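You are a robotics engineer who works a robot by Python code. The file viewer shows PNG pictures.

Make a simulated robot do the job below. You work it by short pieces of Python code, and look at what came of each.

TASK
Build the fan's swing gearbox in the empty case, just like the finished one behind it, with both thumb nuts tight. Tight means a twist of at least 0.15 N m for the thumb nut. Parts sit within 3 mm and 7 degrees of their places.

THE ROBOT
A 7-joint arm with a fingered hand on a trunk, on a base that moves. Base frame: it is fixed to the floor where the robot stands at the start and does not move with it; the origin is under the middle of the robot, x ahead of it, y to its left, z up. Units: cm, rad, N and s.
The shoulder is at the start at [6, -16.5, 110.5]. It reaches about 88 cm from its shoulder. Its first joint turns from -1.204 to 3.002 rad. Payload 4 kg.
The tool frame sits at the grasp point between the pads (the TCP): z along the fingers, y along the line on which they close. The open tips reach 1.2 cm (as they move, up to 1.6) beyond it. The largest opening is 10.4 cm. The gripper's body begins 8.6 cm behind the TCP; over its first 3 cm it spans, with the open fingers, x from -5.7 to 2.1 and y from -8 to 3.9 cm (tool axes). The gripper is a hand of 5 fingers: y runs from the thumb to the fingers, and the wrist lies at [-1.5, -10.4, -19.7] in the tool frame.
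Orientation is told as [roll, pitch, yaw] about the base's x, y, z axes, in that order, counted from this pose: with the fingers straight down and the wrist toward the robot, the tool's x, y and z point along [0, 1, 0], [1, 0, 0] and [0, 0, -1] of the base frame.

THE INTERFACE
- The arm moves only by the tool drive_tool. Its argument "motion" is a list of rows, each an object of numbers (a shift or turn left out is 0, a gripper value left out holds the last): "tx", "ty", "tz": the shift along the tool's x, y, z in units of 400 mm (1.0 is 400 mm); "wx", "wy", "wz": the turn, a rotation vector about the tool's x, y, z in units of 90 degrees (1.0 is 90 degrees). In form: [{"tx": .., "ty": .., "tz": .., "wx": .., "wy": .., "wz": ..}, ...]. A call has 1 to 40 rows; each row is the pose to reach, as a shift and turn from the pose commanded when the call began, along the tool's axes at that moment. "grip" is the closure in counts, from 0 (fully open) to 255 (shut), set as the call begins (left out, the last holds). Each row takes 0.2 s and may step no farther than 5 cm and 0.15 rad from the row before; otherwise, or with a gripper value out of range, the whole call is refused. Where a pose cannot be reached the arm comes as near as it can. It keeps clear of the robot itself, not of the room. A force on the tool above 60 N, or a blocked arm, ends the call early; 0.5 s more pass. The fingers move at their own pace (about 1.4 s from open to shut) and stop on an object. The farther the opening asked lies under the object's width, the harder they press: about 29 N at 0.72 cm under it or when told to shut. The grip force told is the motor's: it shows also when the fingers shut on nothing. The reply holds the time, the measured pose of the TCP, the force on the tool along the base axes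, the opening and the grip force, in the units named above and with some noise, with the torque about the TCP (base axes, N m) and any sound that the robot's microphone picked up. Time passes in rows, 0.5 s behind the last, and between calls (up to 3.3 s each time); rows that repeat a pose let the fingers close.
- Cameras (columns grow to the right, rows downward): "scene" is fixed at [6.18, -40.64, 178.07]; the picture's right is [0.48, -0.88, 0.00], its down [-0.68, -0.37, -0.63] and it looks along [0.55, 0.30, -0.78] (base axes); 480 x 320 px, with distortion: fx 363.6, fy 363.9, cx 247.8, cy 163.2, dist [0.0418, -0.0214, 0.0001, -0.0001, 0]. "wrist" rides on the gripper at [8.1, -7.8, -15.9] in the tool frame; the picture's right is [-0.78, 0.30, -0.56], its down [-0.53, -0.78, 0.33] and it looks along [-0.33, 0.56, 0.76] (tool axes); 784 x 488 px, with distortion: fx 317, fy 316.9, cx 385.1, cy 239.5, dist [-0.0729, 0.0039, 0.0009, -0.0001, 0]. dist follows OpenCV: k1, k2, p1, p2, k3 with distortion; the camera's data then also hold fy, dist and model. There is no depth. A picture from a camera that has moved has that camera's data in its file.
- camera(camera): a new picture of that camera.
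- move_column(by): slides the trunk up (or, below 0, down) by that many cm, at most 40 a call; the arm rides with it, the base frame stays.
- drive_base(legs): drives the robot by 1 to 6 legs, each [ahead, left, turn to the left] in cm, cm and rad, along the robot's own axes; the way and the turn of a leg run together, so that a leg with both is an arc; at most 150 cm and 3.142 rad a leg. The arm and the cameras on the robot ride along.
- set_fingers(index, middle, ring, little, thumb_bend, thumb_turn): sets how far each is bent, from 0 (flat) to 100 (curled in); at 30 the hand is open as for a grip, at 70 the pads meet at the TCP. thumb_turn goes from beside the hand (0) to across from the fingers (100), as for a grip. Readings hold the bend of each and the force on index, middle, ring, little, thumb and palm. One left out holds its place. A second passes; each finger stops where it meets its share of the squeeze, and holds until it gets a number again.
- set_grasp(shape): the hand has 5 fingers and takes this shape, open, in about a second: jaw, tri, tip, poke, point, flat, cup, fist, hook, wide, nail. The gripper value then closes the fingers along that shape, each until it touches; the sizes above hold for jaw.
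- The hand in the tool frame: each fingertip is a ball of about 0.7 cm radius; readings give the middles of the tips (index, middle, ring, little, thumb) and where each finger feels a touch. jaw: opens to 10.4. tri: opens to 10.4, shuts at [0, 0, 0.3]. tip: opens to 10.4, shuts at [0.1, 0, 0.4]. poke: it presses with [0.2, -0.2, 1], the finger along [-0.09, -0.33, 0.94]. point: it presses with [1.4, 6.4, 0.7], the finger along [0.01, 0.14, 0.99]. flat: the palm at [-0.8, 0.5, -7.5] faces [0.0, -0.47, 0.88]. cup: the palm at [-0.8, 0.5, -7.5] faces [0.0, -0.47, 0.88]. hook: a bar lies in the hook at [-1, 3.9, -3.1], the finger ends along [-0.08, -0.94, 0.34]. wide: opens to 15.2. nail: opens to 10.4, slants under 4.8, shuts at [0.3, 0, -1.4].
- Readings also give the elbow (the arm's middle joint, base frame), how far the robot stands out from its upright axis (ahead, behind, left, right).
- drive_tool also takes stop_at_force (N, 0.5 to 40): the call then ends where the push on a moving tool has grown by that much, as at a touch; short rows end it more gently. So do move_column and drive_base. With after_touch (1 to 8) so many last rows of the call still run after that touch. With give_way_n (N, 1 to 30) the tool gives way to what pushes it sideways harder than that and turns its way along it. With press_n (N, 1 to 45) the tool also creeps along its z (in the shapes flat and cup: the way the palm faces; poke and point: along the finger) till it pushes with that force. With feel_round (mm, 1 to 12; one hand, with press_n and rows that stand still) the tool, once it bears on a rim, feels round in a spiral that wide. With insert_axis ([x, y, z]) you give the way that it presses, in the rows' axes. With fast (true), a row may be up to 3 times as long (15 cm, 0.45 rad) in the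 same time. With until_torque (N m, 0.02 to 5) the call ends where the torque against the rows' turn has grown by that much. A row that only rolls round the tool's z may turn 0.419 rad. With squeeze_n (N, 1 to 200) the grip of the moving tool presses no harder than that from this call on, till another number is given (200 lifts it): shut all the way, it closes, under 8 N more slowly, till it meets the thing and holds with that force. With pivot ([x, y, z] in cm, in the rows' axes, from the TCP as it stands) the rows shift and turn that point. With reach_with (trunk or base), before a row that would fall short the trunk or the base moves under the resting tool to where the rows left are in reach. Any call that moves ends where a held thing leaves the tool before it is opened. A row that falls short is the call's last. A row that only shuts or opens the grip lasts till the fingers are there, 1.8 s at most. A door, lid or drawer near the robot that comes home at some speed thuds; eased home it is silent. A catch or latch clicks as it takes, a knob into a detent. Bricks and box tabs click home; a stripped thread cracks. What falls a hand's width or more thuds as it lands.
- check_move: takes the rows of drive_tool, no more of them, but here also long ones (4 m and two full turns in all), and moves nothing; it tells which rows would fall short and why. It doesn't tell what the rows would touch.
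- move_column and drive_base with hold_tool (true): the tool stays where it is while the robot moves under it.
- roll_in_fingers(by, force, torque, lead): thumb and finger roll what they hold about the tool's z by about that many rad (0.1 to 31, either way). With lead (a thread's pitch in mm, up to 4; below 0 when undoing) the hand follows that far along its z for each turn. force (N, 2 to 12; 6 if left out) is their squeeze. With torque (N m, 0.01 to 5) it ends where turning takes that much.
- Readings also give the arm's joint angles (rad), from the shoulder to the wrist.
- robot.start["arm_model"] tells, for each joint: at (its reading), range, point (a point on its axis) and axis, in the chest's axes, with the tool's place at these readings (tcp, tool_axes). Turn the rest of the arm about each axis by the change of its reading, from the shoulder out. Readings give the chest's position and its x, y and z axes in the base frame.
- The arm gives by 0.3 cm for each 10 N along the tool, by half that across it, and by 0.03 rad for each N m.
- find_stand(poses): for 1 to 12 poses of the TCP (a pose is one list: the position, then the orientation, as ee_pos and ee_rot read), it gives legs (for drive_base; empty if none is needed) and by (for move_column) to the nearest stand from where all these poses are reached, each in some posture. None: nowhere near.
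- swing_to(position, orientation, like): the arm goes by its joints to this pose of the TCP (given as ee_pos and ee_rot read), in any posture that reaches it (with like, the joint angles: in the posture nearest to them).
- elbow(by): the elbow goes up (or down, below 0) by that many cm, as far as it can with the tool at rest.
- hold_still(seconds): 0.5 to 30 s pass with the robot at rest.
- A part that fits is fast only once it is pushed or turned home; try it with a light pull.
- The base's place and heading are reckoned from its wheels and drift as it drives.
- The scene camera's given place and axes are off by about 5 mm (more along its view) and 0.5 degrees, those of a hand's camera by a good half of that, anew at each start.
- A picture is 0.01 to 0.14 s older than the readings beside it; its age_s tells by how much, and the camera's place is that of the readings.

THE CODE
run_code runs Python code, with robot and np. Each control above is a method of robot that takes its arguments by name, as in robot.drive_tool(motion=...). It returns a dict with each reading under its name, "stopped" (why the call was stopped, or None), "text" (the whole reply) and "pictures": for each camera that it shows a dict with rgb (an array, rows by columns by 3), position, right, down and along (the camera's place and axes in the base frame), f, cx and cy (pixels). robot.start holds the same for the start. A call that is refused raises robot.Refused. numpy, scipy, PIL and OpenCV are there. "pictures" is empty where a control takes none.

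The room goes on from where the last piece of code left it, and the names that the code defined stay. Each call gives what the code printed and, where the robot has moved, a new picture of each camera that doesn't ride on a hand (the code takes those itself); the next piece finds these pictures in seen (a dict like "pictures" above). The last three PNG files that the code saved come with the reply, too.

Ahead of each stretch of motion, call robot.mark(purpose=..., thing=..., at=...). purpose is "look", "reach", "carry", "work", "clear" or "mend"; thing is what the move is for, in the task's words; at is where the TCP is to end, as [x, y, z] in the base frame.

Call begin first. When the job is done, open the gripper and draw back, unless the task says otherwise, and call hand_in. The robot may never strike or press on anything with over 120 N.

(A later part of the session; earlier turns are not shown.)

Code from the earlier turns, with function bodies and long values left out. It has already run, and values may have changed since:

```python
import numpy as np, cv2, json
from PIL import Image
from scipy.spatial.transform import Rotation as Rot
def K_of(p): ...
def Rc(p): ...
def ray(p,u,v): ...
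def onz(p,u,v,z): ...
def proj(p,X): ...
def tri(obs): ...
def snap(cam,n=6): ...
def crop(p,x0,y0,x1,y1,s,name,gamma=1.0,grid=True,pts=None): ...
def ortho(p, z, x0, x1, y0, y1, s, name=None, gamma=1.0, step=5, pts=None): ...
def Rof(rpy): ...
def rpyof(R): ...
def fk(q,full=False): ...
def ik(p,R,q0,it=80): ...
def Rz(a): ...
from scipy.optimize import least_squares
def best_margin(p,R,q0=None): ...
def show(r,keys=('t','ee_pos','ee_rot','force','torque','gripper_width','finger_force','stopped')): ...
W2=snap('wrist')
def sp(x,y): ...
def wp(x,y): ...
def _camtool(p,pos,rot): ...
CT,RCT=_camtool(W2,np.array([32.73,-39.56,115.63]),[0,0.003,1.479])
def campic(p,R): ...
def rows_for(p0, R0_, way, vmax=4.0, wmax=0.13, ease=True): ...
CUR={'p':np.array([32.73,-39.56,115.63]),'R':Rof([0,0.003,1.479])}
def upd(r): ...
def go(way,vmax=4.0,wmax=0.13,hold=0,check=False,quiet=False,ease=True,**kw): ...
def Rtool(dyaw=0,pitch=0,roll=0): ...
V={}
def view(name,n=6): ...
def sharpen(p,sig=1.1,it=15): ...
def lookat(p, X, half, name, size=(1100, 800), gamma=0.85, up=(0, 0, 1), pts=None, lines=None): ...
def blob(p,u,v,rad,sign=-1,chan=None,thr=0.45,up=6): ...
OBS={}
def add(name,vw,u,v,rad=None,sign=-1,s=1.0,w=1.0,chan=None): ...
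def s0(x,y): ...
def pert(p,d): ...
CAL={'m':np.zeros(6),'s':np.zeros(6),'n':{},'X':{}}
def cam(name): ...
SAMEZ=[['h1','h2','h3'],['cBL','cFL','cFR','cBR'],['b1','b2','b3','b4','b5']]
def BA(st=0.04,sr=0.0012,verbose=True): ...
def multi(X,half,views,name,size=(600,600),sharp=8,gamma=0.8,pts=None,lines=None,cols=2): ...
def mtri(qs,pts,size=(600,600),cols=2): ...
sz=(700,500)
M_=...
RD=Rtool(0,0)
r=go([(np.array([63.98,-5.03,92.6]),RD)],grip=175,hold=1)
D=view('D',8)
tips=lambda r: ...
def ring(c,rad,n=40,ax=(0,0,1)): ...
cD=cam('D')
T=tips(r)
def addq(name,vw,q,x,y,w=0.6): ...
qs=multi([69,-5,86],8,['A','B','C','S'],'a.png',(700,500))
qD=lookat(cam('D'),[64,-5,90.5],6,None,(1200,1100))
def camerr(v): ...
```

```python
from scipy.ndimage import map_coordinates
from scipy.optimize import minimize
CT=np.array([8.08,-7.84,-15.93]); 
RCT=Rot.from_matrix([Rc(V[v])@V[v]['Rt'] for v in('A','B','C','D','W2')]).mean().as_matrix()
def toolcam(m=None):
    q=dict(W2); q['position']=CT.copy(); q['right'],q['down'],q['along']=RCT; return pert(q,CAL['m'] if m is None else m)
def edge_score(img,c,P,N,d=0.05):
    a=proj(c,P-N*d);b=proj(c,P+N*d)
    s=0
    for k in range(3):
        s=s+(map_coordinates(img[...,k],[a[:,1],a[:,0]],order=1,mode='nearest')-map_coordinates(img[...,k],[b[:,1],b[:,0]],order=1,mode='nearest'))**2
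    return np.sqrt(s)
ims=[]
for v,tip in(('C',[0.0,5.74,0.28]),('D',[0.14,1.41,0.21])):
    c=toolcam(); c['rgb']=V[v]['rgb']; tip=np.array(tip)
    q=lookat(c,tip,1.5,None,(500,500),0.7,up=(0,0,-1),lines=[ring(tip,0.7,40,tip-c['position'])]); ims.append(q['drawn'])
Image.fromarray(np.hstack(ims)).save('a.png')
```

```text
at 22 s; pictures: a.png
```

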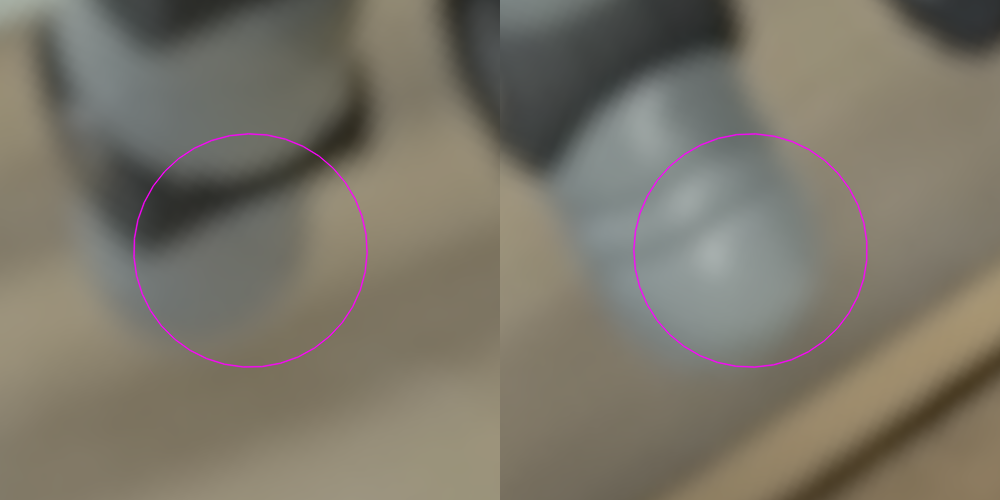

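```python
TIPOBS=[]
for v,tip,xy in(('C',[0.0,5.74,0.28],(189,240)),('D',[0.14,1.41,0.21],(200,254))):
    c=toolcam(); c['rgb']=V[v]['rgb']; q=lookat(c,np.array(tip),1.5,None,(500,500),0.7,up=(0,0,-1))
    TIPOBS.append((np.array(tip),proj(c,q['position']+ray(q,*xy)*20)[0]))
def fuse(p):
    # mean of the two noisy tool poses (readings and the camera's place), as a nominal camera pose
    if p.get('fused'): return
    Rt2=Rc(p).T@RCT; t2=np.array(p['position'])-Rt2@CT
    Rt=Rot.from_matrix([Rt2,p['Rt']]).mean().as_matrix(); t=(t2+p['tcp'])/2
    p['position']=t+Rt@CT; p['right'],p['down'],p['along']=RCT@Rt.T; p['fused']=True
for v in('A','B','C','D','W2'): fuse(V[v])
def BA(st=0.06,sr=0.0012,verbose=True):
    names=sorted({n for n,v in OBS}); names=[n for n in names if sum(1 for k in OBS if k[0]==n)>=2]
    vws=sorted({v for n,v in OBS if not v.startswith('S')})
    X0=[CAL['X'][n] if n in CAL['X'] else tri([(cam(v),*OBS[(n,v)][:2]) for (m,v) in OBS if m==n])[0] for n in names]
    byv={v:[(names.index(n),)+OBS[(n,vv)] for (n,vv) in OBS if vv==v and n in names] for v in {k[1] for k in OBS}}
    byv={v:np.array(o) for v,o in byv.items() if len(o)}
    tc=RCT@(-CT)
    def res(x,detail=False):
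        m=x[:6];s=x[6:12];nn=x[12:12+6*len(vws)].reshape(-1,6);X=x[12+6*len(vws):].reshape(-1,3); out=[];det={}
        for v,o in byv.items():
            c=pert(V[v],s) if v.startswith('S') else pert(V[v],m+nn[vws.index(v)])
            e=proj(c,X[o[:,0].astype(int)])-o[:,1:3]; det[v]=e; out.append((e*o[:,3:4]/(0.15 if v.startswith('S') else 0.2)).ravel())
        if detail: return det
        nt=nn[:,:3]+np.cross(nn[:,3:],tc)   # noise is about the TCP
        out+= [m/np.r_[[0.25]*3,[0.005]*3],s/np.r_[[1.5]*3,[0.02]*3],(nt/st).ravel(),(nn[:,3:]/sr).ravel()]
        c=toolcam(m)
        for tip,uv in TIPOBS: out.append((proj(c,tip)[0]-uv)/0.8)
        for g in SAMEZ:
            ii=[names.index(n) for n in g if n in names]
            if len(ii)>1: out.append((X[ii,2]-X[ii,2].mean())/0.02)
        return np.concatenate(out)
    x0=np.r_[CAL['m'],CAL['s'],np.concatenate([CAL['n'].get(v,np.zeros(6)) for v in vws]),np.ravel(X0)]
    sol=least_squares(res,x0,loss='soft_l1',f_scale=2.0,x_scale='jac',max_nfev=25); x=sol.x
    CAL['m']=x[:6];CAL['s']=x[6:12]
    for i,v in enumerate(vws): CAL['n'][v]=x[12+6*i:18+6*i]
    cov=np.linalg.inv(sol.jac.T@sol.jac); sd=np.sqrt(np.diag(cov))
    Xs=x[12+6*len(vws):].reshape(-1,3); sX=sd[12+6*len(vws):].reshape(-1,3)
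    for n,X in zip(names,Xs): CAL['X'][n]=X
    print('mount',np.round(x[:6],4),'sd',np.round(sd[:6],4)); print('scene',np.round(x[6:12],3))
    if verbose:
        det=res(x,True)
        for v in sorted(det): print(v,'rms %.2f max %.2f'%(np.sqrt((det[v]**2).mean()),np.abs(det[v]).max()),names[int(byv[v][np.abs(det[v]).max(1).argmax(),0])],np.round(CAL['n'].get(v,0),4))
        print('; '.join('%s %s'%(n,np.round(X,2)) for n,X in zip(names,Xs)))
def toolof(v):
    c=cam(v); t=toolcam(); Rt=Rc(c).T@Rc(t); return c['position']-Rt@t['position'],Rt
BA()
for v in 'ABCD': p,R=toolof(v); print(v,np.round(p,2),V[v]['tcp'],np.round(rpyof(R),4),np.round(rpyof(V[v]['Rt']),4))
```

```text
mount [-0.0783  0.1768  0.4897 -0.0033  0.002  -0.0007] sd [0.0504 0.0538 0.145  0.0019 0.0018 0.0025]
scene [-0.323 -0.59   1.14  -0.009  0.013  0.014]
A rms 0.10 max 0.36 cBR [ 0.0182  0.0045  0.0111 -0.001   0.0002  0.0005]
B rms 0.10 max 0.21 green [ 0.0337 -0.0142 -0.0031  0.0005  0.0001 -0.0009]
C rms 0.08 max 0.18 green [ 0.0363  0.0265 -0.0214  0.0003 -0.0004  0.0003]
D rms 0.07 max 0.13 s1b [-0.1188 -0.0562  0.0365  0.0003  0.0001 -0.0002]
S rms 0.08 max 0.21 green 0
W2 rms 0.12 max 0.33 mFL [ 0.0018  0.0104 -0.0032 -0.0001  0.0001  0.0002]
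b1 [76.82 -9.51 83.66]; b2 [ 75.88 -13.81  83.66]; b3 [ 75.08 -17.42  83.66]; b4 [ 74.4  -20.65  83.66]; b5 [ 73.58 -24.45  83.66]; blu [ 83.02 -19.46  84.68]; cBL [ 35.8  -10.56  84.03]; cBR [ 55.22 -12.96  84.03]; cFL [ 34.53 -20.86  84.03]; cFR [ 53.98 -23.29  84.02]; green [71.28 -2.81 85.57]; h1 [ 41.31 -16.51  84.76]; h2 [ 44.58 -16.92  84.76]; h3 [ 48.23 -17.38  84.76]; mFL [37.39  2.47 89.28]; mFR [56.85  0.11 89.19]; nutB [ 68.56 -23.9   83.91]; ora [ 95.77 -16.65  83.63]; s1b [64.39 -4.91 84.07]; s2b [69.35 -5.5  84.06]; s3b [74.36 -6.06 84.03]; spA [ 67.19 -16.6   87.51]; whi [ 90.87 -23.4   83.78]; yel [ 83.12 -13.12  83.91]
A [ 49.99 -19.08 102.07] [ 49.97 -18.97 102.08] [ 0.0007 -0.0968  1.4312] [ 0.002 -0.098  1.432]
B [54.57 -7.19 98.71] [54.62 -7.19 98.58] [-0.0024 -0.6026  1.3613] [-0.001 -0.602  1.36 ]
C [ 72.89 -10.99  97.46] [ 72.84 -10.94  97.5 ] [ 0.0074 -0.152   1.4784] [ 0.006 -0.152  1.478]
D [64.06 -5.04 92.57] [64.12 -5.06 92.6 ] [-0.0032  0.001   1.4783] [-0.003  0.001  1.478]
at 22 s; pictures: none, as the robot has not moved
```

```python
def setcur(v):
    CUR['p'],CUR['R']=toolof(v)
def view(name,n=6):
    p=snap('wrist',n); r=CUR['r']; p['tcp']=np.array(r['ee_pos'],float); p['Rt']=Rof(r['ee_rot']); p['tips']=np.array(r['fingertips']); fuse(p); V[name]=p; CAL['n'].pop(name,None); setcur(name); return p
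setcur('D')
s1=CAL['X']['s1b']
G=np.array([s1[0],s1[1],88.95])-RD@np.array([0.12,0,0])
r=go([(G,RD)],vmax=2.0,hold=1,grip=190); print(r['fingertips'],r['bend'],r['finger forces'])
E=view('E'); cE=cam('E'); T=CUR['p']+E['tips']@CUR['R'].T
lookat(sharpen(cE,1,6),[64.4,-4.9,88],4,'a.png',(1000,1000),0.7,lines=[ring(t,0.7,40,t-cE['position']) for t in T[[0,4]]]+[np.array([s1,s1+[0,0,5.8]]),np.array([T[0],T[4]])])
```

```text
{'t': 23.2, 'ee_pos': [64.58, -4.9, 89.02], 'ee_rot': [-0.003, 0.0, 1.48], 'force': [-0.1, 0.3, -0.1], 'torque': [-0.01, -0.03, 0.04], 'gripper_width': 2.33, 'finger_force': 0.1, 'stopped': None}
  err [0.07 0.02 0.07] [-0.    -0.003  0.   ] q [1.71, 0.592, -2.117, 1.663, 0.915, -0.873, 1.44]
[[0.02, 2.04, 0.45], [-0.87, -0.42, -4.71], [-2.54, -0.69, -5.51], [-3.61, -0.74, -6.25], [-0.03, -2.03, 0.25]] [59.0, 93.0, 95.0, 96.0, 61.0, 100.0] [0.0, 0.0, 0.0, 0.0, 0.0, 0.0]
at 23 s; pictures: scene, a.png
```

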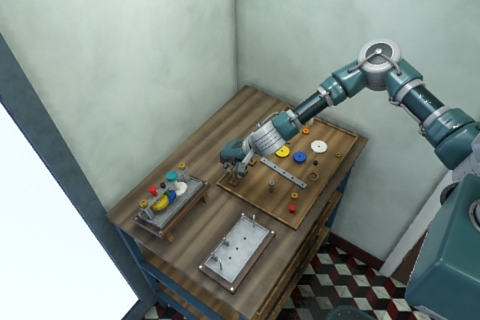

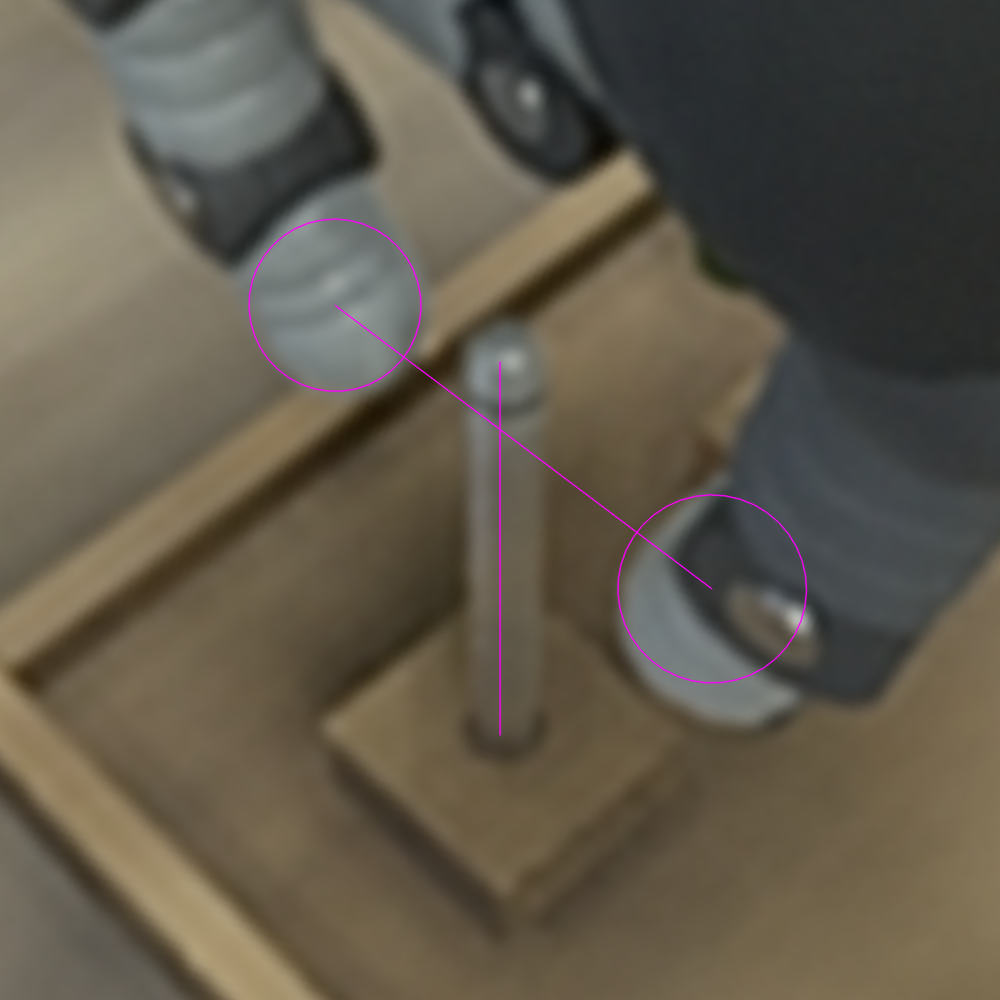

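```python
def fing(r): print('  tips',r['fingertips'][0],r['fingertips'][4],'mid',r['fingertips'][1],'ff',r['finger forces'],'bend',r['bend'])
r=go([(CUR['p']+RD@np.array([0.07,0,0]),CUR['R'])],hold=4,grip=255,squeeze_n=12); fing(r); print(r['text'])
E2=view('E2'); cE=cam('E2'); T=CUR['p']+E2['tips']@CUR['R'].T
lookat(sharpen(cE,1,6),[64.4,-4.9,88],4,'a.png',(1000,1000),0.7,lines=[ring(t,0.7,40,t-cE['position']) for t in T[[0,4]]]+[np.array([s1,s1+[0,0,5.8]]),np.array([T[0],T[4]])])
```

```text
{'t': 25.3, 'ee_pos': [64.44, -4.87, 88.96], 'ee_rot': [-0.003, 0.001, 1.478], 'force': [-0.3, -1.0, -0.4], 'torque': [-0.01, -0.01, 0.03], 'gripper_width': 0.0, 'finger_force': 11.9, 'stopped': None}
  err [-0.04  0.04 -0.06] [-0.    -0.    -0.003] q [1.71, 0.59, -2.115, 1.663, 0.915, -0.874, 1.442]
  tips [0.31, -0.06, 0.22] [-0.62, -0.19, 0.11] mid [-0.91, -0.26, -5.66] ff [0.0, 0.1, 0.1, 0.0, 0.0, 0.0] bend [72.0, 100.0, 100.0, 100.0, 71.0, 100.0]
t: 25.3
ee_pos: [64.44, -4.87, 88.96]
ee_rot: [-0.003, 0.001, 1.478]
force: [-0.3, -1.0, -0.4]
mean force: [-0.29, -0.04, 0.1]
torque: [-0.01, -0.01, 0.03]
gripper_width: 0.0
finger_force: 11.9
shape: tip
bend: [72.0, 100.0, 100.0, 100.0, 71.0, 100.0]
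finger forces: [0.0, 0.1, 0.1, 0.0, 0.0, 0.0]
fingertips: [[0.31, -0.06, 0.22], [-0.91, -0.26, -5.66], [-2.43, -0.57, -6.34], [-3.56, -0.75, -6.89], [-0.62, -0.19, 0.11]]
joint angles: [1.71, 0.59, -2.115, 1.663, 0.915, -0.874, 1.442]
elbow: [86.36, -34.41, 123.37]
joints allow a turn about the tool's z of: [2.443, -0.524]
trunk travel left (down, up): [-70.0, 21.0]
robot x, y, heading: [49.46, -66.47, 1.48]
stands out: [66.7, 24.0, 24.0, 42.2]
chest position: [49.48, -65.73, 120.34]
chest axes: [[0.0932, 0.9956, -0.0029], [-0.9956, 0.0932, 0.0022], [0.0025, 0.0027, 1.0]]
at 26 s; pictures: scene, a.png
```

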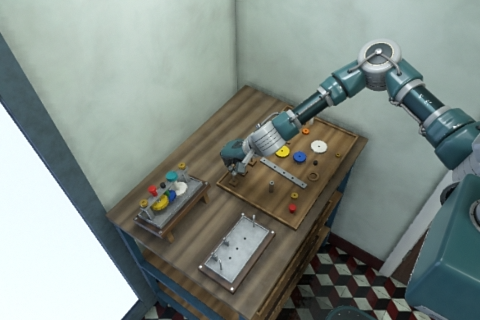

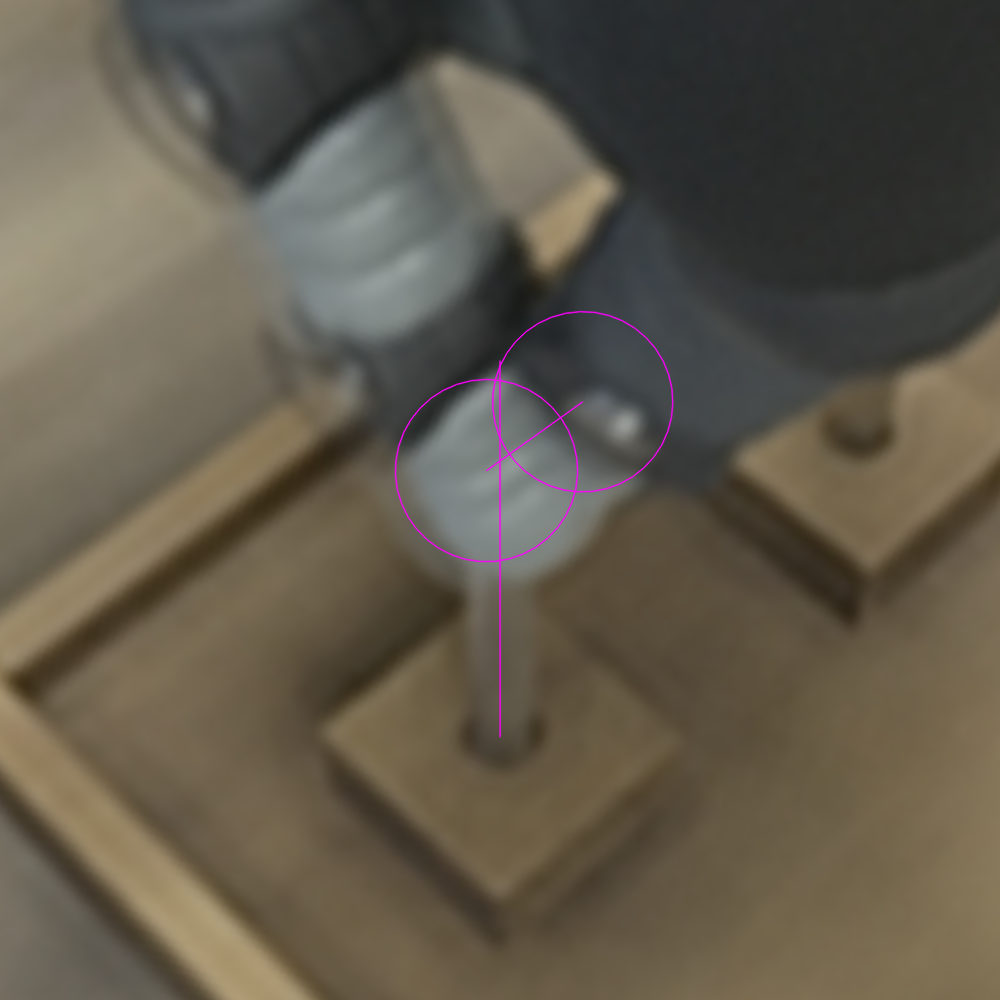

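```python
E3=view('E3'); cE=cam('E3'); 
lookat(sharpen(cE,1,6),[64.4,-4.9,88],4,'a.png',(1000,1000),0.7)
V['S3']=snap('scene',10)
lookat(sharpen(cam('S3'),0.7,6),[64.4,-4.9,88],8,'b.png',(900,900),0.7)
crop(E3,0,0,784,488,1.5,'c.png',grid=False)
```

```text
at 26 s; pictures: a.png, b.png, c.png
```

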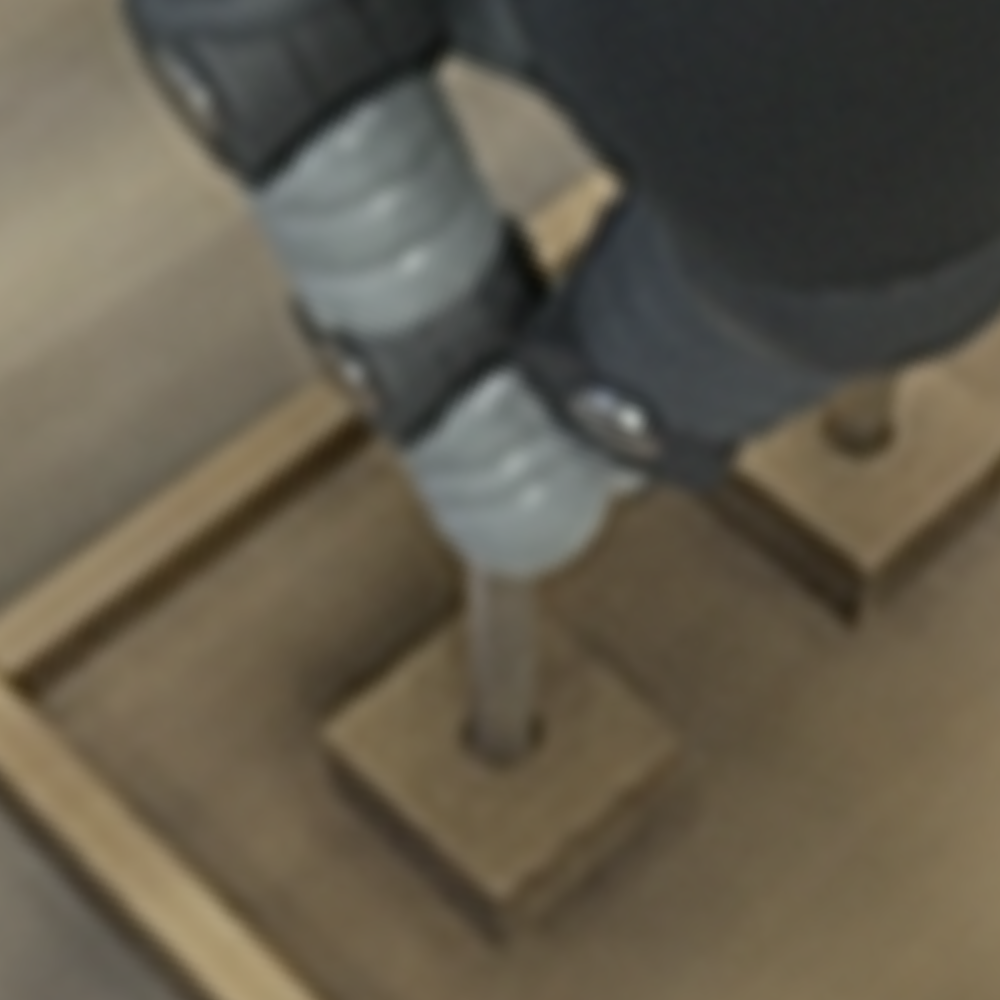

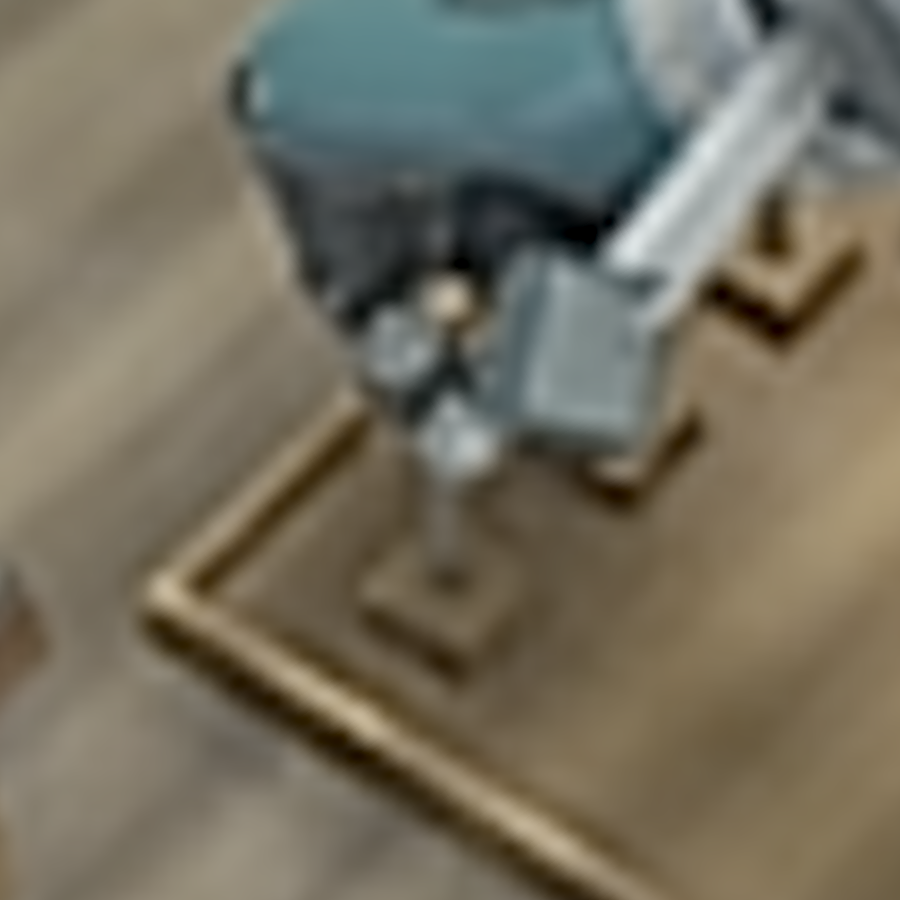

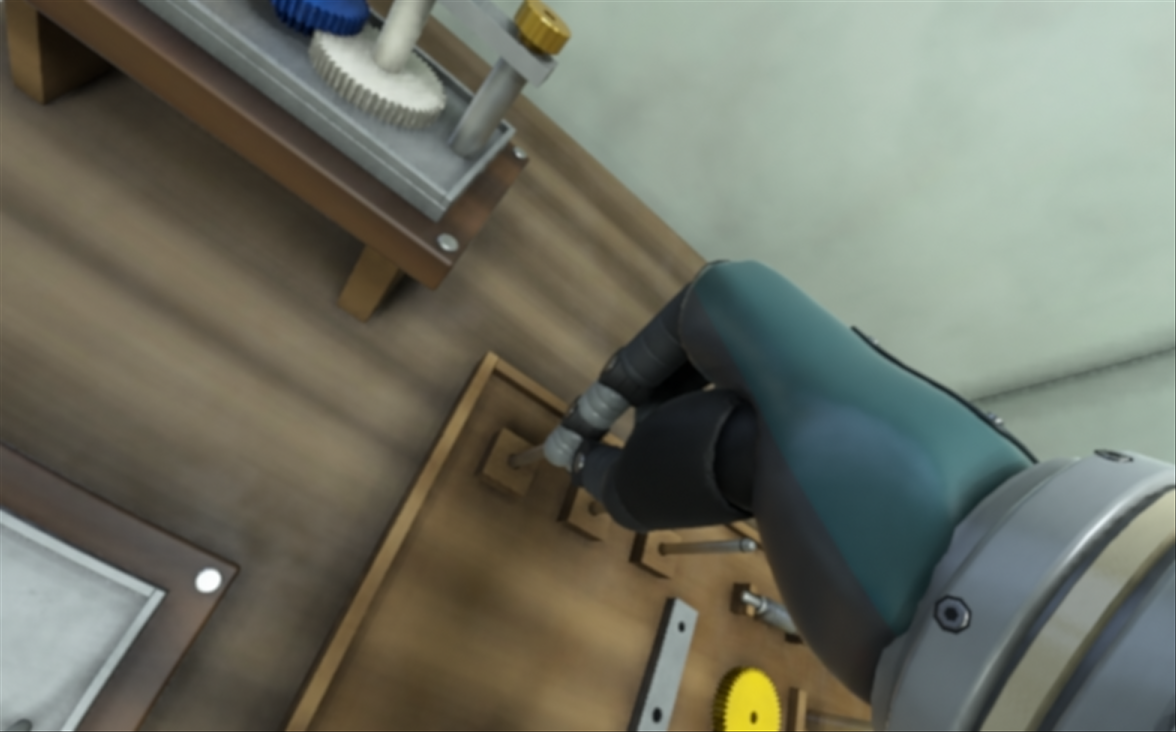

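```python
r=robot.hold_still(seconds=0.5); print(r['text']); CUR['r']=r
```

```text
t: 26.1
ee_pos: [64.44, -4.87, 88.96]
ee_rot: [-0.003, 0.001, 1.478]
force: [-0.6, -1.1, 0.1]
mean force: [-0.26, -1.31, 0.08]
torque: [0.02, 0.03, -0.02]
gripper_width: 0.0
finger_force: 11.9
shape: tip
bend: [72.0, 100.0, 100.0, 100.0, 71.0, 100.0]
finger forces: [0.1, 0.0, 0.0, 0.0, 0.0, 0.1]
fingertips: [[0.31, -0.26, 0.2], [-0.88, -0.14, -5.9], [-2.51, -0.45, -6.65], [-3.69, -0.54, -6.97], [-0.69, -0.12, -0.06]]
joint angles: [1.709, 0.59, -2.115, 1.662, 0.915, -0.874, 1.442]
elbow: [86.36, -34.41, 123.37]
trunk travel left (down, up): [-70.0, 21.0]
robot x, y, heading: [49.46, -66.48, 1.48]
stands out: [66.7, 24.0, 24.0, 42.2]
chest position: [49.48, -65.74, 120.34]
chest axes: [[0.0932, 0.9956, -0.0028], [-0.9956, 0.0932, 0.0022], [0.0024, 0.0026, 1.0]]
at 26 s; pictures: scene
```

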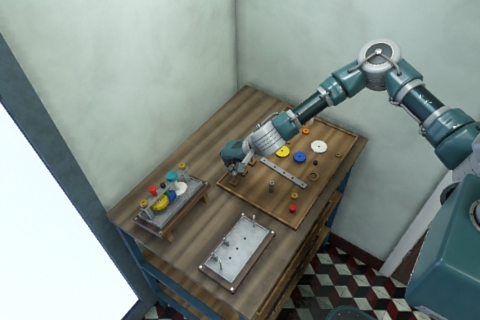

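```python
robot.mark(purpose='mend',thing='the first shaft',at=[64.45,-4.9,88.96])
Z=dict(tx=0,ty=0,tz=0,wx=0,wy=0,wz=0)
def grip(g,n=2,**kw):
    r=robot.drive_tool(motion=[Z]*n,grip=g,**kw); CUR['r']=r; show(r); fing(r); return r
r=grip(200,3)
def tipview(name,X,half=4,out='a.png',lines=[],size=(1000,1000),pts=None,gamma=0.7):
    p=view(name); c=cam(name); T=CUR['p']+p['tips']@CUR['R'].T
    return lookat(sharpen(c,1,6),X,half,out,size,gamma,pts=pts,lines=[ring(t,0.7,40,t-c['position']) for t in T[[0,4]]]+lines)
tipview('E4',[64.4,-4.9,88],lines=[np.array([s1,s1+[0,0,5.8]])])
```

```text
{'t': 27.4, 'ee_pos': [64.46, -4.83, 88.96], 'ee_rot': [-0.003, 0.0, 1.478], 'force': [0.1, 0.3, -0.9], 'torque': [-0.02, 0.0, -0.03], 'gripper_width': 2.09, 'finger_force': 0.0, 'stopped': None}
  tips [0.08, 1.78, 0.4] [0.01, -1.89, 0.31] mid [-0.93, -0.31, -4.68] ff [0.0, 0.1, 0.1, 0.1, 0.0, 0.0] bend [60.0, 93.0, 95.0, 96.0, 62.0, 100.0]
at 27 s; pictures: scene, a.png
```

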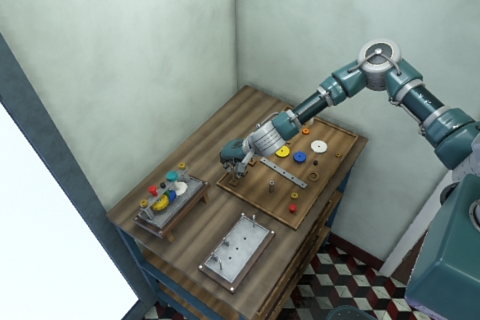

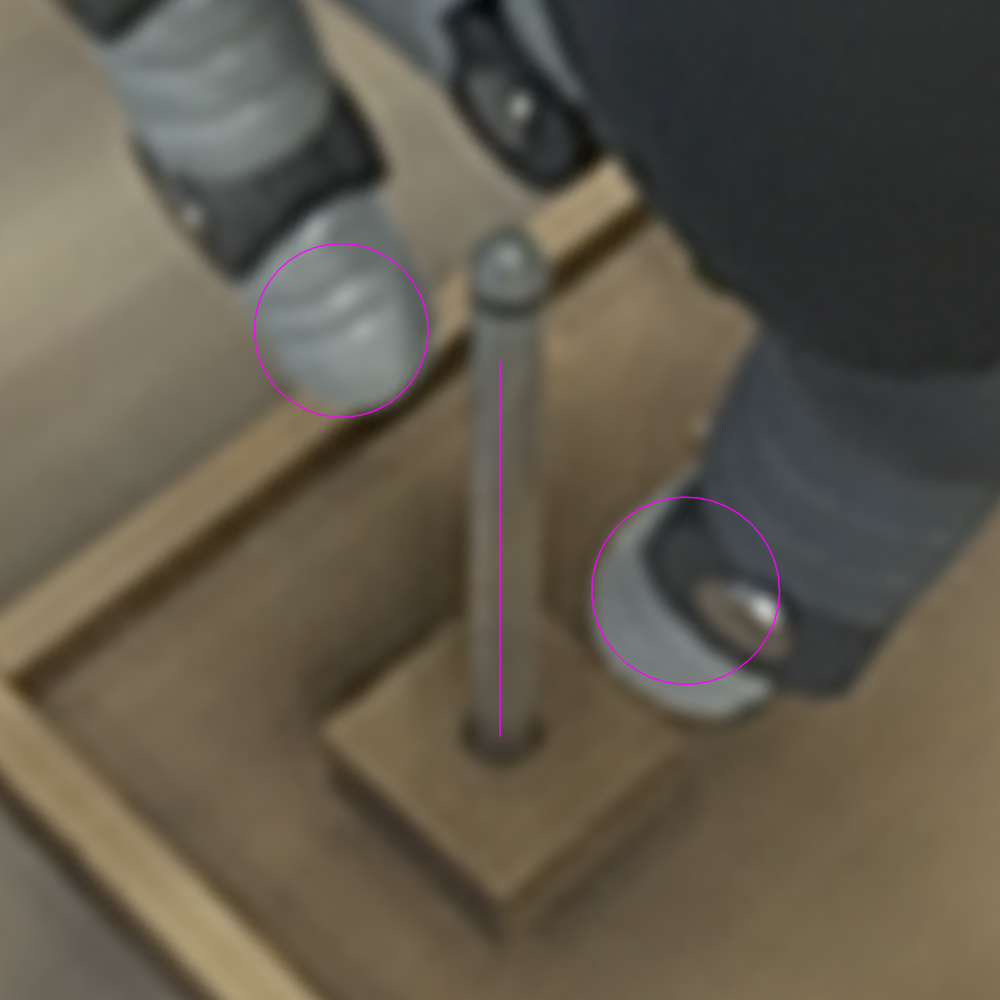

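```python
qE4=lookat(cam('E4'),[64.4,-4.9,88],4,None,(1000,1000))
qE=lookat(cam('E'),[64.4,-4.9,88],4,None,(1000,1000))
def on_sphere(q,x,y,c,L):
    d=ray(q,x,y);o=np.array(q['position'])-c; b=o@d; t=-b-np.sqrt(max(0,b*b-(o@o-L*L))); return c+o+t*d
piv=s1+[0,0,-0.3]
print('before',on_sphere(qE,506,358,piv,6.0),'now',on_sphere(qE4,509,262,piv,6.0))
r=go([(CUR['p']+[0.3,0.3,3.6],RD)],vmax=2.5)
r=robot.set_grasp(shape='tri'); CUR['r']=r; print(r['fingertips'],r['bend'])
r=grip(190,3); print(r['fingertips'])
F1=view('F1'); c=cam('F1'); T=CUR['p']+F1['tips']@CUR['R'].T
qF=lookat(sharpen(c,1,6),[64.6,-4.6,90],5,'a.png',(1000,1000),0.7,lines=[ring(t,0.7,40,t-c['position']) for t in T[[0,1,4]]])
```

```text
before [64.4986992  -4.87604672 89.76614668] now [65.2854993  -4.26731289 89.6651773 ]
{'t': 28.6, 'ee_pos': [64.84, -4.67, 92.43], 'ee_rot': [-0.003, 0.001, 1.48], 'force': [-0.3, 0.5, 0.7], 'torque': [0.0, 0.01, -0.02], 'gripper_width': 2.09, 'finger_force': 0.1, 'stopped': None}
  err [ 0.07 -0.07 -0.18] [-0.001 -0.003  0.   ] q [1.78, 0.607, -2.101, 1.684, 1.0, -0.901, 1.379]
[[0.88, 5.82, 0.21], [-0.89, 5.32, 0.4], [-2.55, -0.68, -5.5], [-3.48, -0.83, -6.22], [-0.02, -5.83, 0.13]] [30.0, 35.0, 95.0, 96.0, 33.0, 98.0]
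{'t': 31.6, 'ee_pos': [64.85, -4.66, 92.43], 'ee_rot': [-0.003, 0.001, 1.48], 'force': [0.6, -0.5, -0.2], 'torque': [-0.03, 0.0, 0.02], 'gripper_width': 2.76, 'finger_force': 0.1, 'stopped': None}
  tips [0.83, 2.01, 0.36] [0.02, -2.1, 0.28] mid [-0.85, 1.99, 0.32] ff [0.0, 0.0, 0.1, 0.0, 0.0, 0.1] bend [60.0, 60.0, 95.0, 96.0, 59.0, 100.0]
[[0.83, 2.01, 0.36], [-0.85, 1.99, 0.32], [-2.46, -0.75, -5.58], [-3.48, -0.83, -6.22], [0.02, -2.1, 0.28]]
at 32 s; pictures: scene, a.png
```

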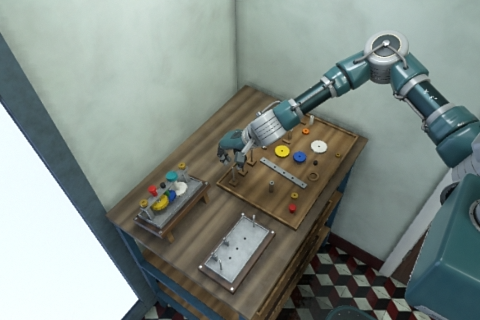

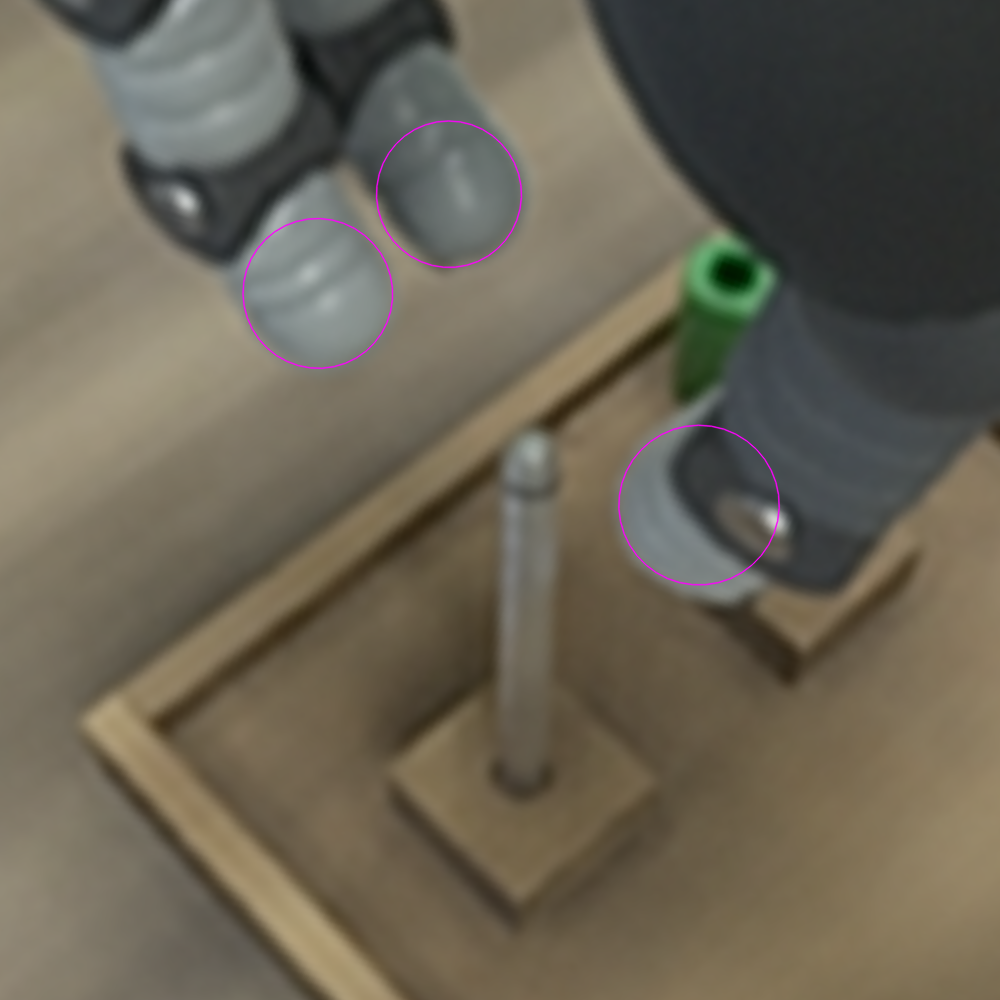

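```python
add('cBR','F1',*proj(cam('F1'),CAL['X']['cBR'])[0],8,1); add('mFR','F1',*proj(cam('F1'),CAL['X']['mFR'])[0],6,1); add('b1','F1',*proj(cam('F1'),CAL['X']['b1'])[0],4.5,-1); add('b2','F1',*proj(cam('F1'),CAL['X']['b2'])[0],5,-1); add('yel','F1',*proj(cam('F1'),CAL['X']['yel'])[0],4.5,-1)
for v in('E','E4'):
    add('cBR',v,*proj(cam(v),CAL['X']['cBR'])[0],11,1); add('mFR',v,*proj(cam(v),CAL['X']['mFR'])[0],8,1); add('b1',v,*proj(cam(v),CAL['X']['b1'])[0],5,-1); add('b2',v,*proj(cam(v),CAL['X']['b2'])[0],6,-1); add('yel',v,*proj(cam(v),CAL['X']['yel'])[0],5,-1)
def q2uv(q,c,x,y): return proj(c,np.array(q['position'])+ray(q,x,y)*20)[0]
uvF=q2uv(qF,cam('F1'),532,450); uvE4=q2uv(qE4,cam('E4'),509,262); uvE=q2uv(qE,cam('E'),506,358)
TIPOBS=[TIPOBS[0]]
tc=toolcam(); 
for v,i in(('F1',0),('F1',1),('E4',0),('E',0)): TIPOBS.append((V[v]['tips'][i],proj(tc,V[v]['tips'][i])[0]))
BA()
print(tri([(cam('F1'),*uvF),(cam('E4'),*uvE4)]))
s1=CAL['X']['s1b']; piv=s1+[0,0,-0.3]
print(on_sphere(cam('E'),*uvE,piv,6.0),on_sphere(cam('E4'),*uvE4,piv,6.0),on_sphere(cam('F1'),*uvF,piv,6.0))
for v in('E','E4','F1'): p,R=toolof(v); print(v,np.round(p,2),V[v]['tcp'],np.round(rpyof(R),4),np.round(rpyof(V[v]['Rt']),4))
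```

```text
mount [-0.0798  0.1613  0.4856 -0.004   0.0023 -0.0003] sd [0.0385 0.0402 0.1275 0.0016 0.0015 0.0024]
scene [-0.343 -0.475  1.193 -0.008  0.014  0.015]
A rms 0.09 max 0.30 cBR [ 0.0334  0.0205  0.0119 -0.0011  0.0004  0.0005]
B rms 0.10 max 0.22 green [ 0.0793  0.0109  0.0001  0.0007  0.0001 -0.0013]
C rms 0.08 max 0.19 green [ 0.0536  0.0439 -0.0552  0.0001 -0.0005 -0.0002]
D rms 0.13 max 0.33 mFR [-0.1084 -0.0257  0.0158  0.0002  0.0002 -0.0006]
E rms 0.06 max 0.10 cBR [-0.0634 -0.0041  0.07   -0.0004  0.0005  0.0007]
E4 rms 0.06 max 0.16 mFR [-0.0385  0.0045  0.0429  0.0001  0.0005 -0.0011]
F1 rms 0.17 max 0.38 mFR [ 0.0427 -0.1601 -0.0693  0.0004 -0.0016  0.0019]
S rms 0.08 max 0.19 green 0
W2 rms 0.12 max 0.35 mFL [ 0.0081  0.0077  0.0013 -0.0001  0.0002  0.0003]
b1 [76.84 -9.55 83.7 ]; b2 [ 75.9  -13.86  83.69]; b3 [ 75.09 -17.47  83.7 ]; b4 [ 74.4  -20.69  83.69]; b5 [ 73.58 -24.49  83.69]; blu [ 83.04 -19.51  84.7 ]; cBL [ 35.83 -10.57  84.05]; cBR [ 55.22 -12.99  84.05]; cFL [ 34.55 -20.87  84.05]; cFR [ 54.   -23.31  84.05]; green [71.29 -2.87 85.61]; h1 [ 41.34 -16.52  84.78]; h2 [ 44.61 -16.94  84.78]; h3 [ 48.25 -17.4   84.78]; mFL [37.43  2.44 89.3 ]; mFR [56.87  0.04 89.24]; nutB [ 68.54 -23.94  83.97]; ora [ 95.81 -16.7   83.64]; s1b [64.4  -4.95 84.1 ]; s2b [69.36 -5.56 84.11]; s3b [74.36 -6.11 84.08]; spA [ 67.2  -16.64  87.54]; whi [ 90.88 -23.46  83.81]; yel [ 83.15 -13.17  83.93]
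(array([65.82381406, -3.81911569, 88.77817022]), [array([-0., -0.]), array([0., 0.])])
[64.41245974 -4.91161496 89.80414939] [65.22596535 -4.29641799 89.71124249] [65.37825565 -4.18138838 89.67404431]
E [64.54 -4.9  88.94] [64.58 -4.9  89.02] [-0.0028  0.0005  1.4796] [-0.003  0.     1.48 ]
E4 [64.46 -4.88 88.96] [64.46 -4.83 88.96] [-0.0036  0.0001  1.4789] [-0.003 -0.     1.478]
F1 [64.79 -4.63 92.58] [64.85 -4.66 92.43] [-0.0005  0.001   1.4786] [-0.003  0.001  1.48 ]
at 32 s; pictures: none, as the robot has not moved
```

```python
setcur('F1'); CUR['p'][2]=92.5
r=go([(np.array([65.1,-4.6,88.9]),RD)],vmax=2.0)
r=grip(255,5,squeeze_n=4)
tipview('F2',[64.6,-4.7,88],lines=[np.array([s1,s1+[0,0,5.8]])])
```

```text
{'t': 32.7, 'ee_pos': [65.07, -4.49, 88.85], 'ee_rot': [-0.003, 0.001, 1.48], 'force': [-0.1, -0.1, 0.0], 'torque': [0.0, 0.0, -0.01], 'gripper_width': 2.81, 'finger_force': 0.1, 'stopped': None}
  err [-0.03  0.11 -0.05] [-0.001 -0.003  0.   ] q [1.689, 0.597, -2.11, 1.642, 0.906, -0.86, 1.426]
{'t': 35.3, 'ee_pos': [65.06, -4.51, 88.89], 'ee_rot': [-0.003, 0.001, 1.478], 'force': [-0.1, 0.1, 0.5], 'torque': [0.02, -0.02, 0.0], 'gripper_width': 0.03, 'finger_force': 4.3, 'stopped': None}
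  tips [0.79, 0.03, 0.23] [0.05, -0.61, 0.19] mid [-0.9, 0.41, 0.31] ff [0.0, 1.4, 0.1, 0.1, 0.1, 0.0] bend [71.0, 71.0, 99.0, 100.0, 72.0, 100.0]
at 35 s; pictures: scene, a.png
```

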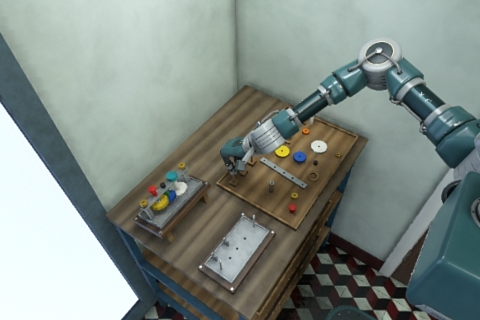

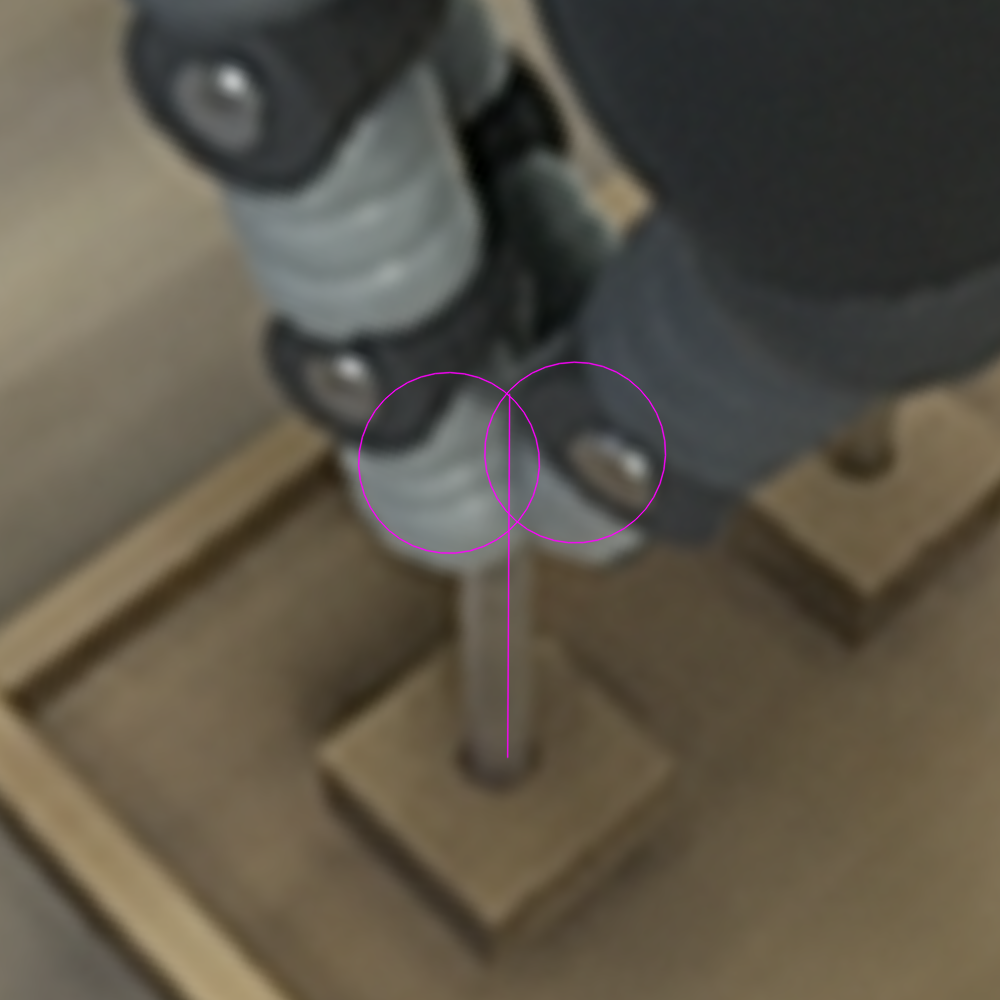

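```python
print(r['text'])
r=robot.hold_still(seconds=0.5); print(r['text']); CUR['r']=r
```

```text
t: 35.3
ee_pos: [65.06, -4.51, 88.89]
ee_rot: [-0.003, 0.001, 1.478]
force: [-0.1, 0.1, 0.5]
mean force: [-0.04, -0.32, -0.08]
torque: [0.02, -0.02, 0.0]
gripper_width: 0.03
finger_force: 4.3
shape: tri
bend: [71.0, 71.0, 99.0, 100.0, 72.0, 100.0]
finger forces: [0.0, 1.4, 0.1, 0.1, 0.1, 0.0]
fingertips: [[0.79, 0.03, 0.23], [-0.9, 0.41, 0.31], [-2.58, -0.58, -6.15], [-3.59, -0.65, -6.67], [0.05, -0.61, 0.19]]
touch: [-, [-0.3, 0.42, 0.1], -, -, -]
joint angles: [1.689, 0.597, -2.11, 1.644, 0.906, -0.86, 1.426]
elbow: [86.27, -34.6, 123.64]
joints allow a turn about the tool's z of: [2.269, -0.524]
trunk travel left (down, up): [-70.4, 20.6]
robot x, y, heading: [49.46, -66.47, 1.478]
stands out: [67.4, 24.0, 24.0, 42.4]
chest position: [49.59, -65.8, 120.93]
chest axes: [[0.0932, 0.9956, -0.003], [-0.9956, 0.0932, 0.0023], [0.0025, 0.0028, 1.0]]
t: 35.8
ee_pos: [65.06, -4.5, 88.89]
ee_rot: [-0.003, 0.001, 1.478]
force: [-0.6, 0.6, -0.2]
mean force: [-0.11, -0.46, 0.0]
torque: [0.02, 0.0, 0.01]
gripper_width: 0.03
finger_force: 4.4
shape: tri
bend: [71.0, 71.0, 100.0, 100.0, 72.0, 100.0]
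finger forces: [0.1, 1.6, 0.1, 0.0, 0.0, 0.1]
fingertips: [[0.79, 0.03, 0.23], [-0.9, 0.41, 0.31], [-2.58, -0.58, -6.15], [-3.65, -0.58, -6.78], [0.05, -0.61, 0.19]]
touch: [-, [-0.33, 0.4, 0.18], -, -, -]
joint angles: [1.689, 0.597, -2.11, 1.644, 0.906, -0.86, 1.426]
elbow: [86.27, -34.6, 123.64]
trunk travel left (down, up): [-70.4, 20.6]
robot x, y, heading: [49.46, -66.47, 1.48]
stands out: [67.4, 24.0, 24.0, 42.4]
chest position: [49.59, -65.8, 120.93]
chest axes: [[0.0932, 0.9956, -0.003], [-0.9956, 0.0932, 0.0023], [0.0025, 0.0028, 1.0]]
at 36 s; pictures: scene
```

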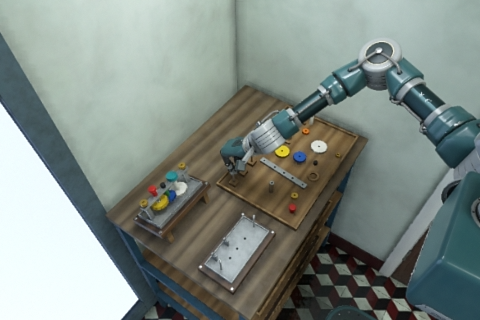

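```python
LM={'cBR':(0.42,1),'cBL':(0.42,1),'cFL':(0.42,1),'cFR':(0.42,1),'mFR':(0.42,1),'mFL':(0.42,1),'h1':(0.33,-1),'h2':(0.33,-1),'h3':(0.33,-1),
    'b1':(0.25,-1),'b2':(0.33,-1),'b3':(0.33,-1),'b4':(0.33,-1),'b5':(0.25,-1),'yel':(0.3,-1),'blu':(0.3,-1),'whi':(0.3,-1),'ora':(0.3,-1),'nutB':(0.22,-1),'spA':(0.3,-1)}
# hand mask (fixed part) in the wrist picture
HM=np.zeros((488,784),np.uint8)
cv2.fillPoly(HM,[np.array([(372,205),(410,185),(480,168),(520,178),(690,295),(784,290),(784,488),(575,488),(570,460),(520,405),(498,362),(430,392),(385,415),(335,425),(322,395),(345,355),(345,300),(365,280)],np.int32)],1)
def loc(v,skip=(),keep=False,pr=True,st=0.08,sr=0.0015):
    p=V[v]; CAL['n'][v]=np.zeros(6); tc=RCT@(-CT); use={}
    for it in range(2):
        c=cam(v); use={}
        for n,(rad,sg) in LM.items():
            if n in skip: continue
            X=CAL['X'][n]; d=(X-c['position'])@c['along']
            if d<3 or np.linalg.norm(X-c['position'])>1.9*d: continue
            u,w=proj(c,X)[0]; rp=np.linalg.norm(proj(c,X+rad*np.array(c['right']))[0]-[u,w])*1.5+2.5
            if not(rp<u<783-rp and rp<w<487-rp) or HM[int(w),int(u)]: continue
            try: uu,ww=blob(p,u,w,rp,sg)
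            except Exception: continue
            if np.hypot(uu-u,ww-w)<(4 if it==0 else 1.2): use[n]=(uu,ww)
        if not use: break
        Xs=np.array([CAL['X'][n] for n in use]); U=np.array(list(use.values()))
        def res(x):
            e=(proj(pert(p,CAL['m']+x),Xs)-U).ravel()/0.2
            return np.r_[e,(x[:3]+np.cross(x[3:],tc))/st,x[3:]/sr]
        s=least_squares(res,CAL['n'][v],loss='cauchy',f_scale=2.0 if it else 4.0,x_scale=np.r_[[.1]*3,[.002]*3]); CAL['n'][v]=s.x
    setcur(v)
    if use:
        e=proj(cam(v),Xs)-U
        if keep:
            for (n,uv),ee in zip(use.items(),e):
                if np.abs(ee).max()<0.7: OBS[(n,v)]=(*uv,1.0)
        if pr: print(' loc',v,np.round(CUR['p'],2),'vs reading',np.round(CUR['p']-p['tcp'],2),np.round(rpyof(CUR['R']),4),{n:round(float(np.abs(x).max()),1) for n,x in zip(use,e)})
    elif pr: print(' loc',v,'no landmarks',np.round(CUR['p'],2))
loc('F2')
robot.mark(purpose='carry',thing='the first shaft',at=[41.3,-16.9,89.3])
G=np.array([s1[0],s1[1],CUR['p'][2]])-RD@np.array([-0.03,0.40,0])
r=go([(G,RD)],vmax=0.6); fing(r); print(r.get('touch'))
p=view('F3'); loc('F3'); c=cam('F3')
lookat(sharpen(c,1,6),[64.4,-4.9,87],4,'a.png',(800,800),0.7,lines=[np.array([s1,s1+[0,0,5.8]])])
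```

```text
loc F2 [65.1  -4.6  88.93] vs reading [ 0.04 -0.09  0.04] [-0.0033  0.0006  1.4788] {'cBR': 0.1, 'mFR': 0.1, 'b1': 0.1}
{'t': 36.9, 'ee_pos': [64.43, -5.4, 88.9], 'ee_rot': [0.002, -0.003, 1.484], 'force': [0.1, 0.1, 0.5], 'torque': [-0.02, -0.01, 0.03], 'gripper_width': 0.03, 'finger_force': 2.4, 'stopped': None}
  err [ 0.09 -0.05 -0.03] [0.003 0.002 0.004] q [1.686, 0.6, -2.103, 1.676, 0.88, -0.878, 1.456]
  tips [0.8, -0.13, 0.22] [-0.09, -0.71, 0.13] mid [-0.91, 0.3, 0.35] ff [0.1, 1.6, 0.1, 0.0, 0.1, 0.0] bend [71.0, 71.0, 99.0, 100.0, 70.0, 100.0]
[None, [-0.31, 0.51, 0.14], None, None, None]
 loc F3 [64.36 -5.34 88.89] vs reading [-0.07  0.06 -0.01] [ 0.0001 -0.0031  1.4843] {'cBR': 0.1, 'mFR': 0.1, 'b1': 0.0, 'b2': 0.0, 'yel': 0.0}
at 37 s; pictures: scene, a.png
```

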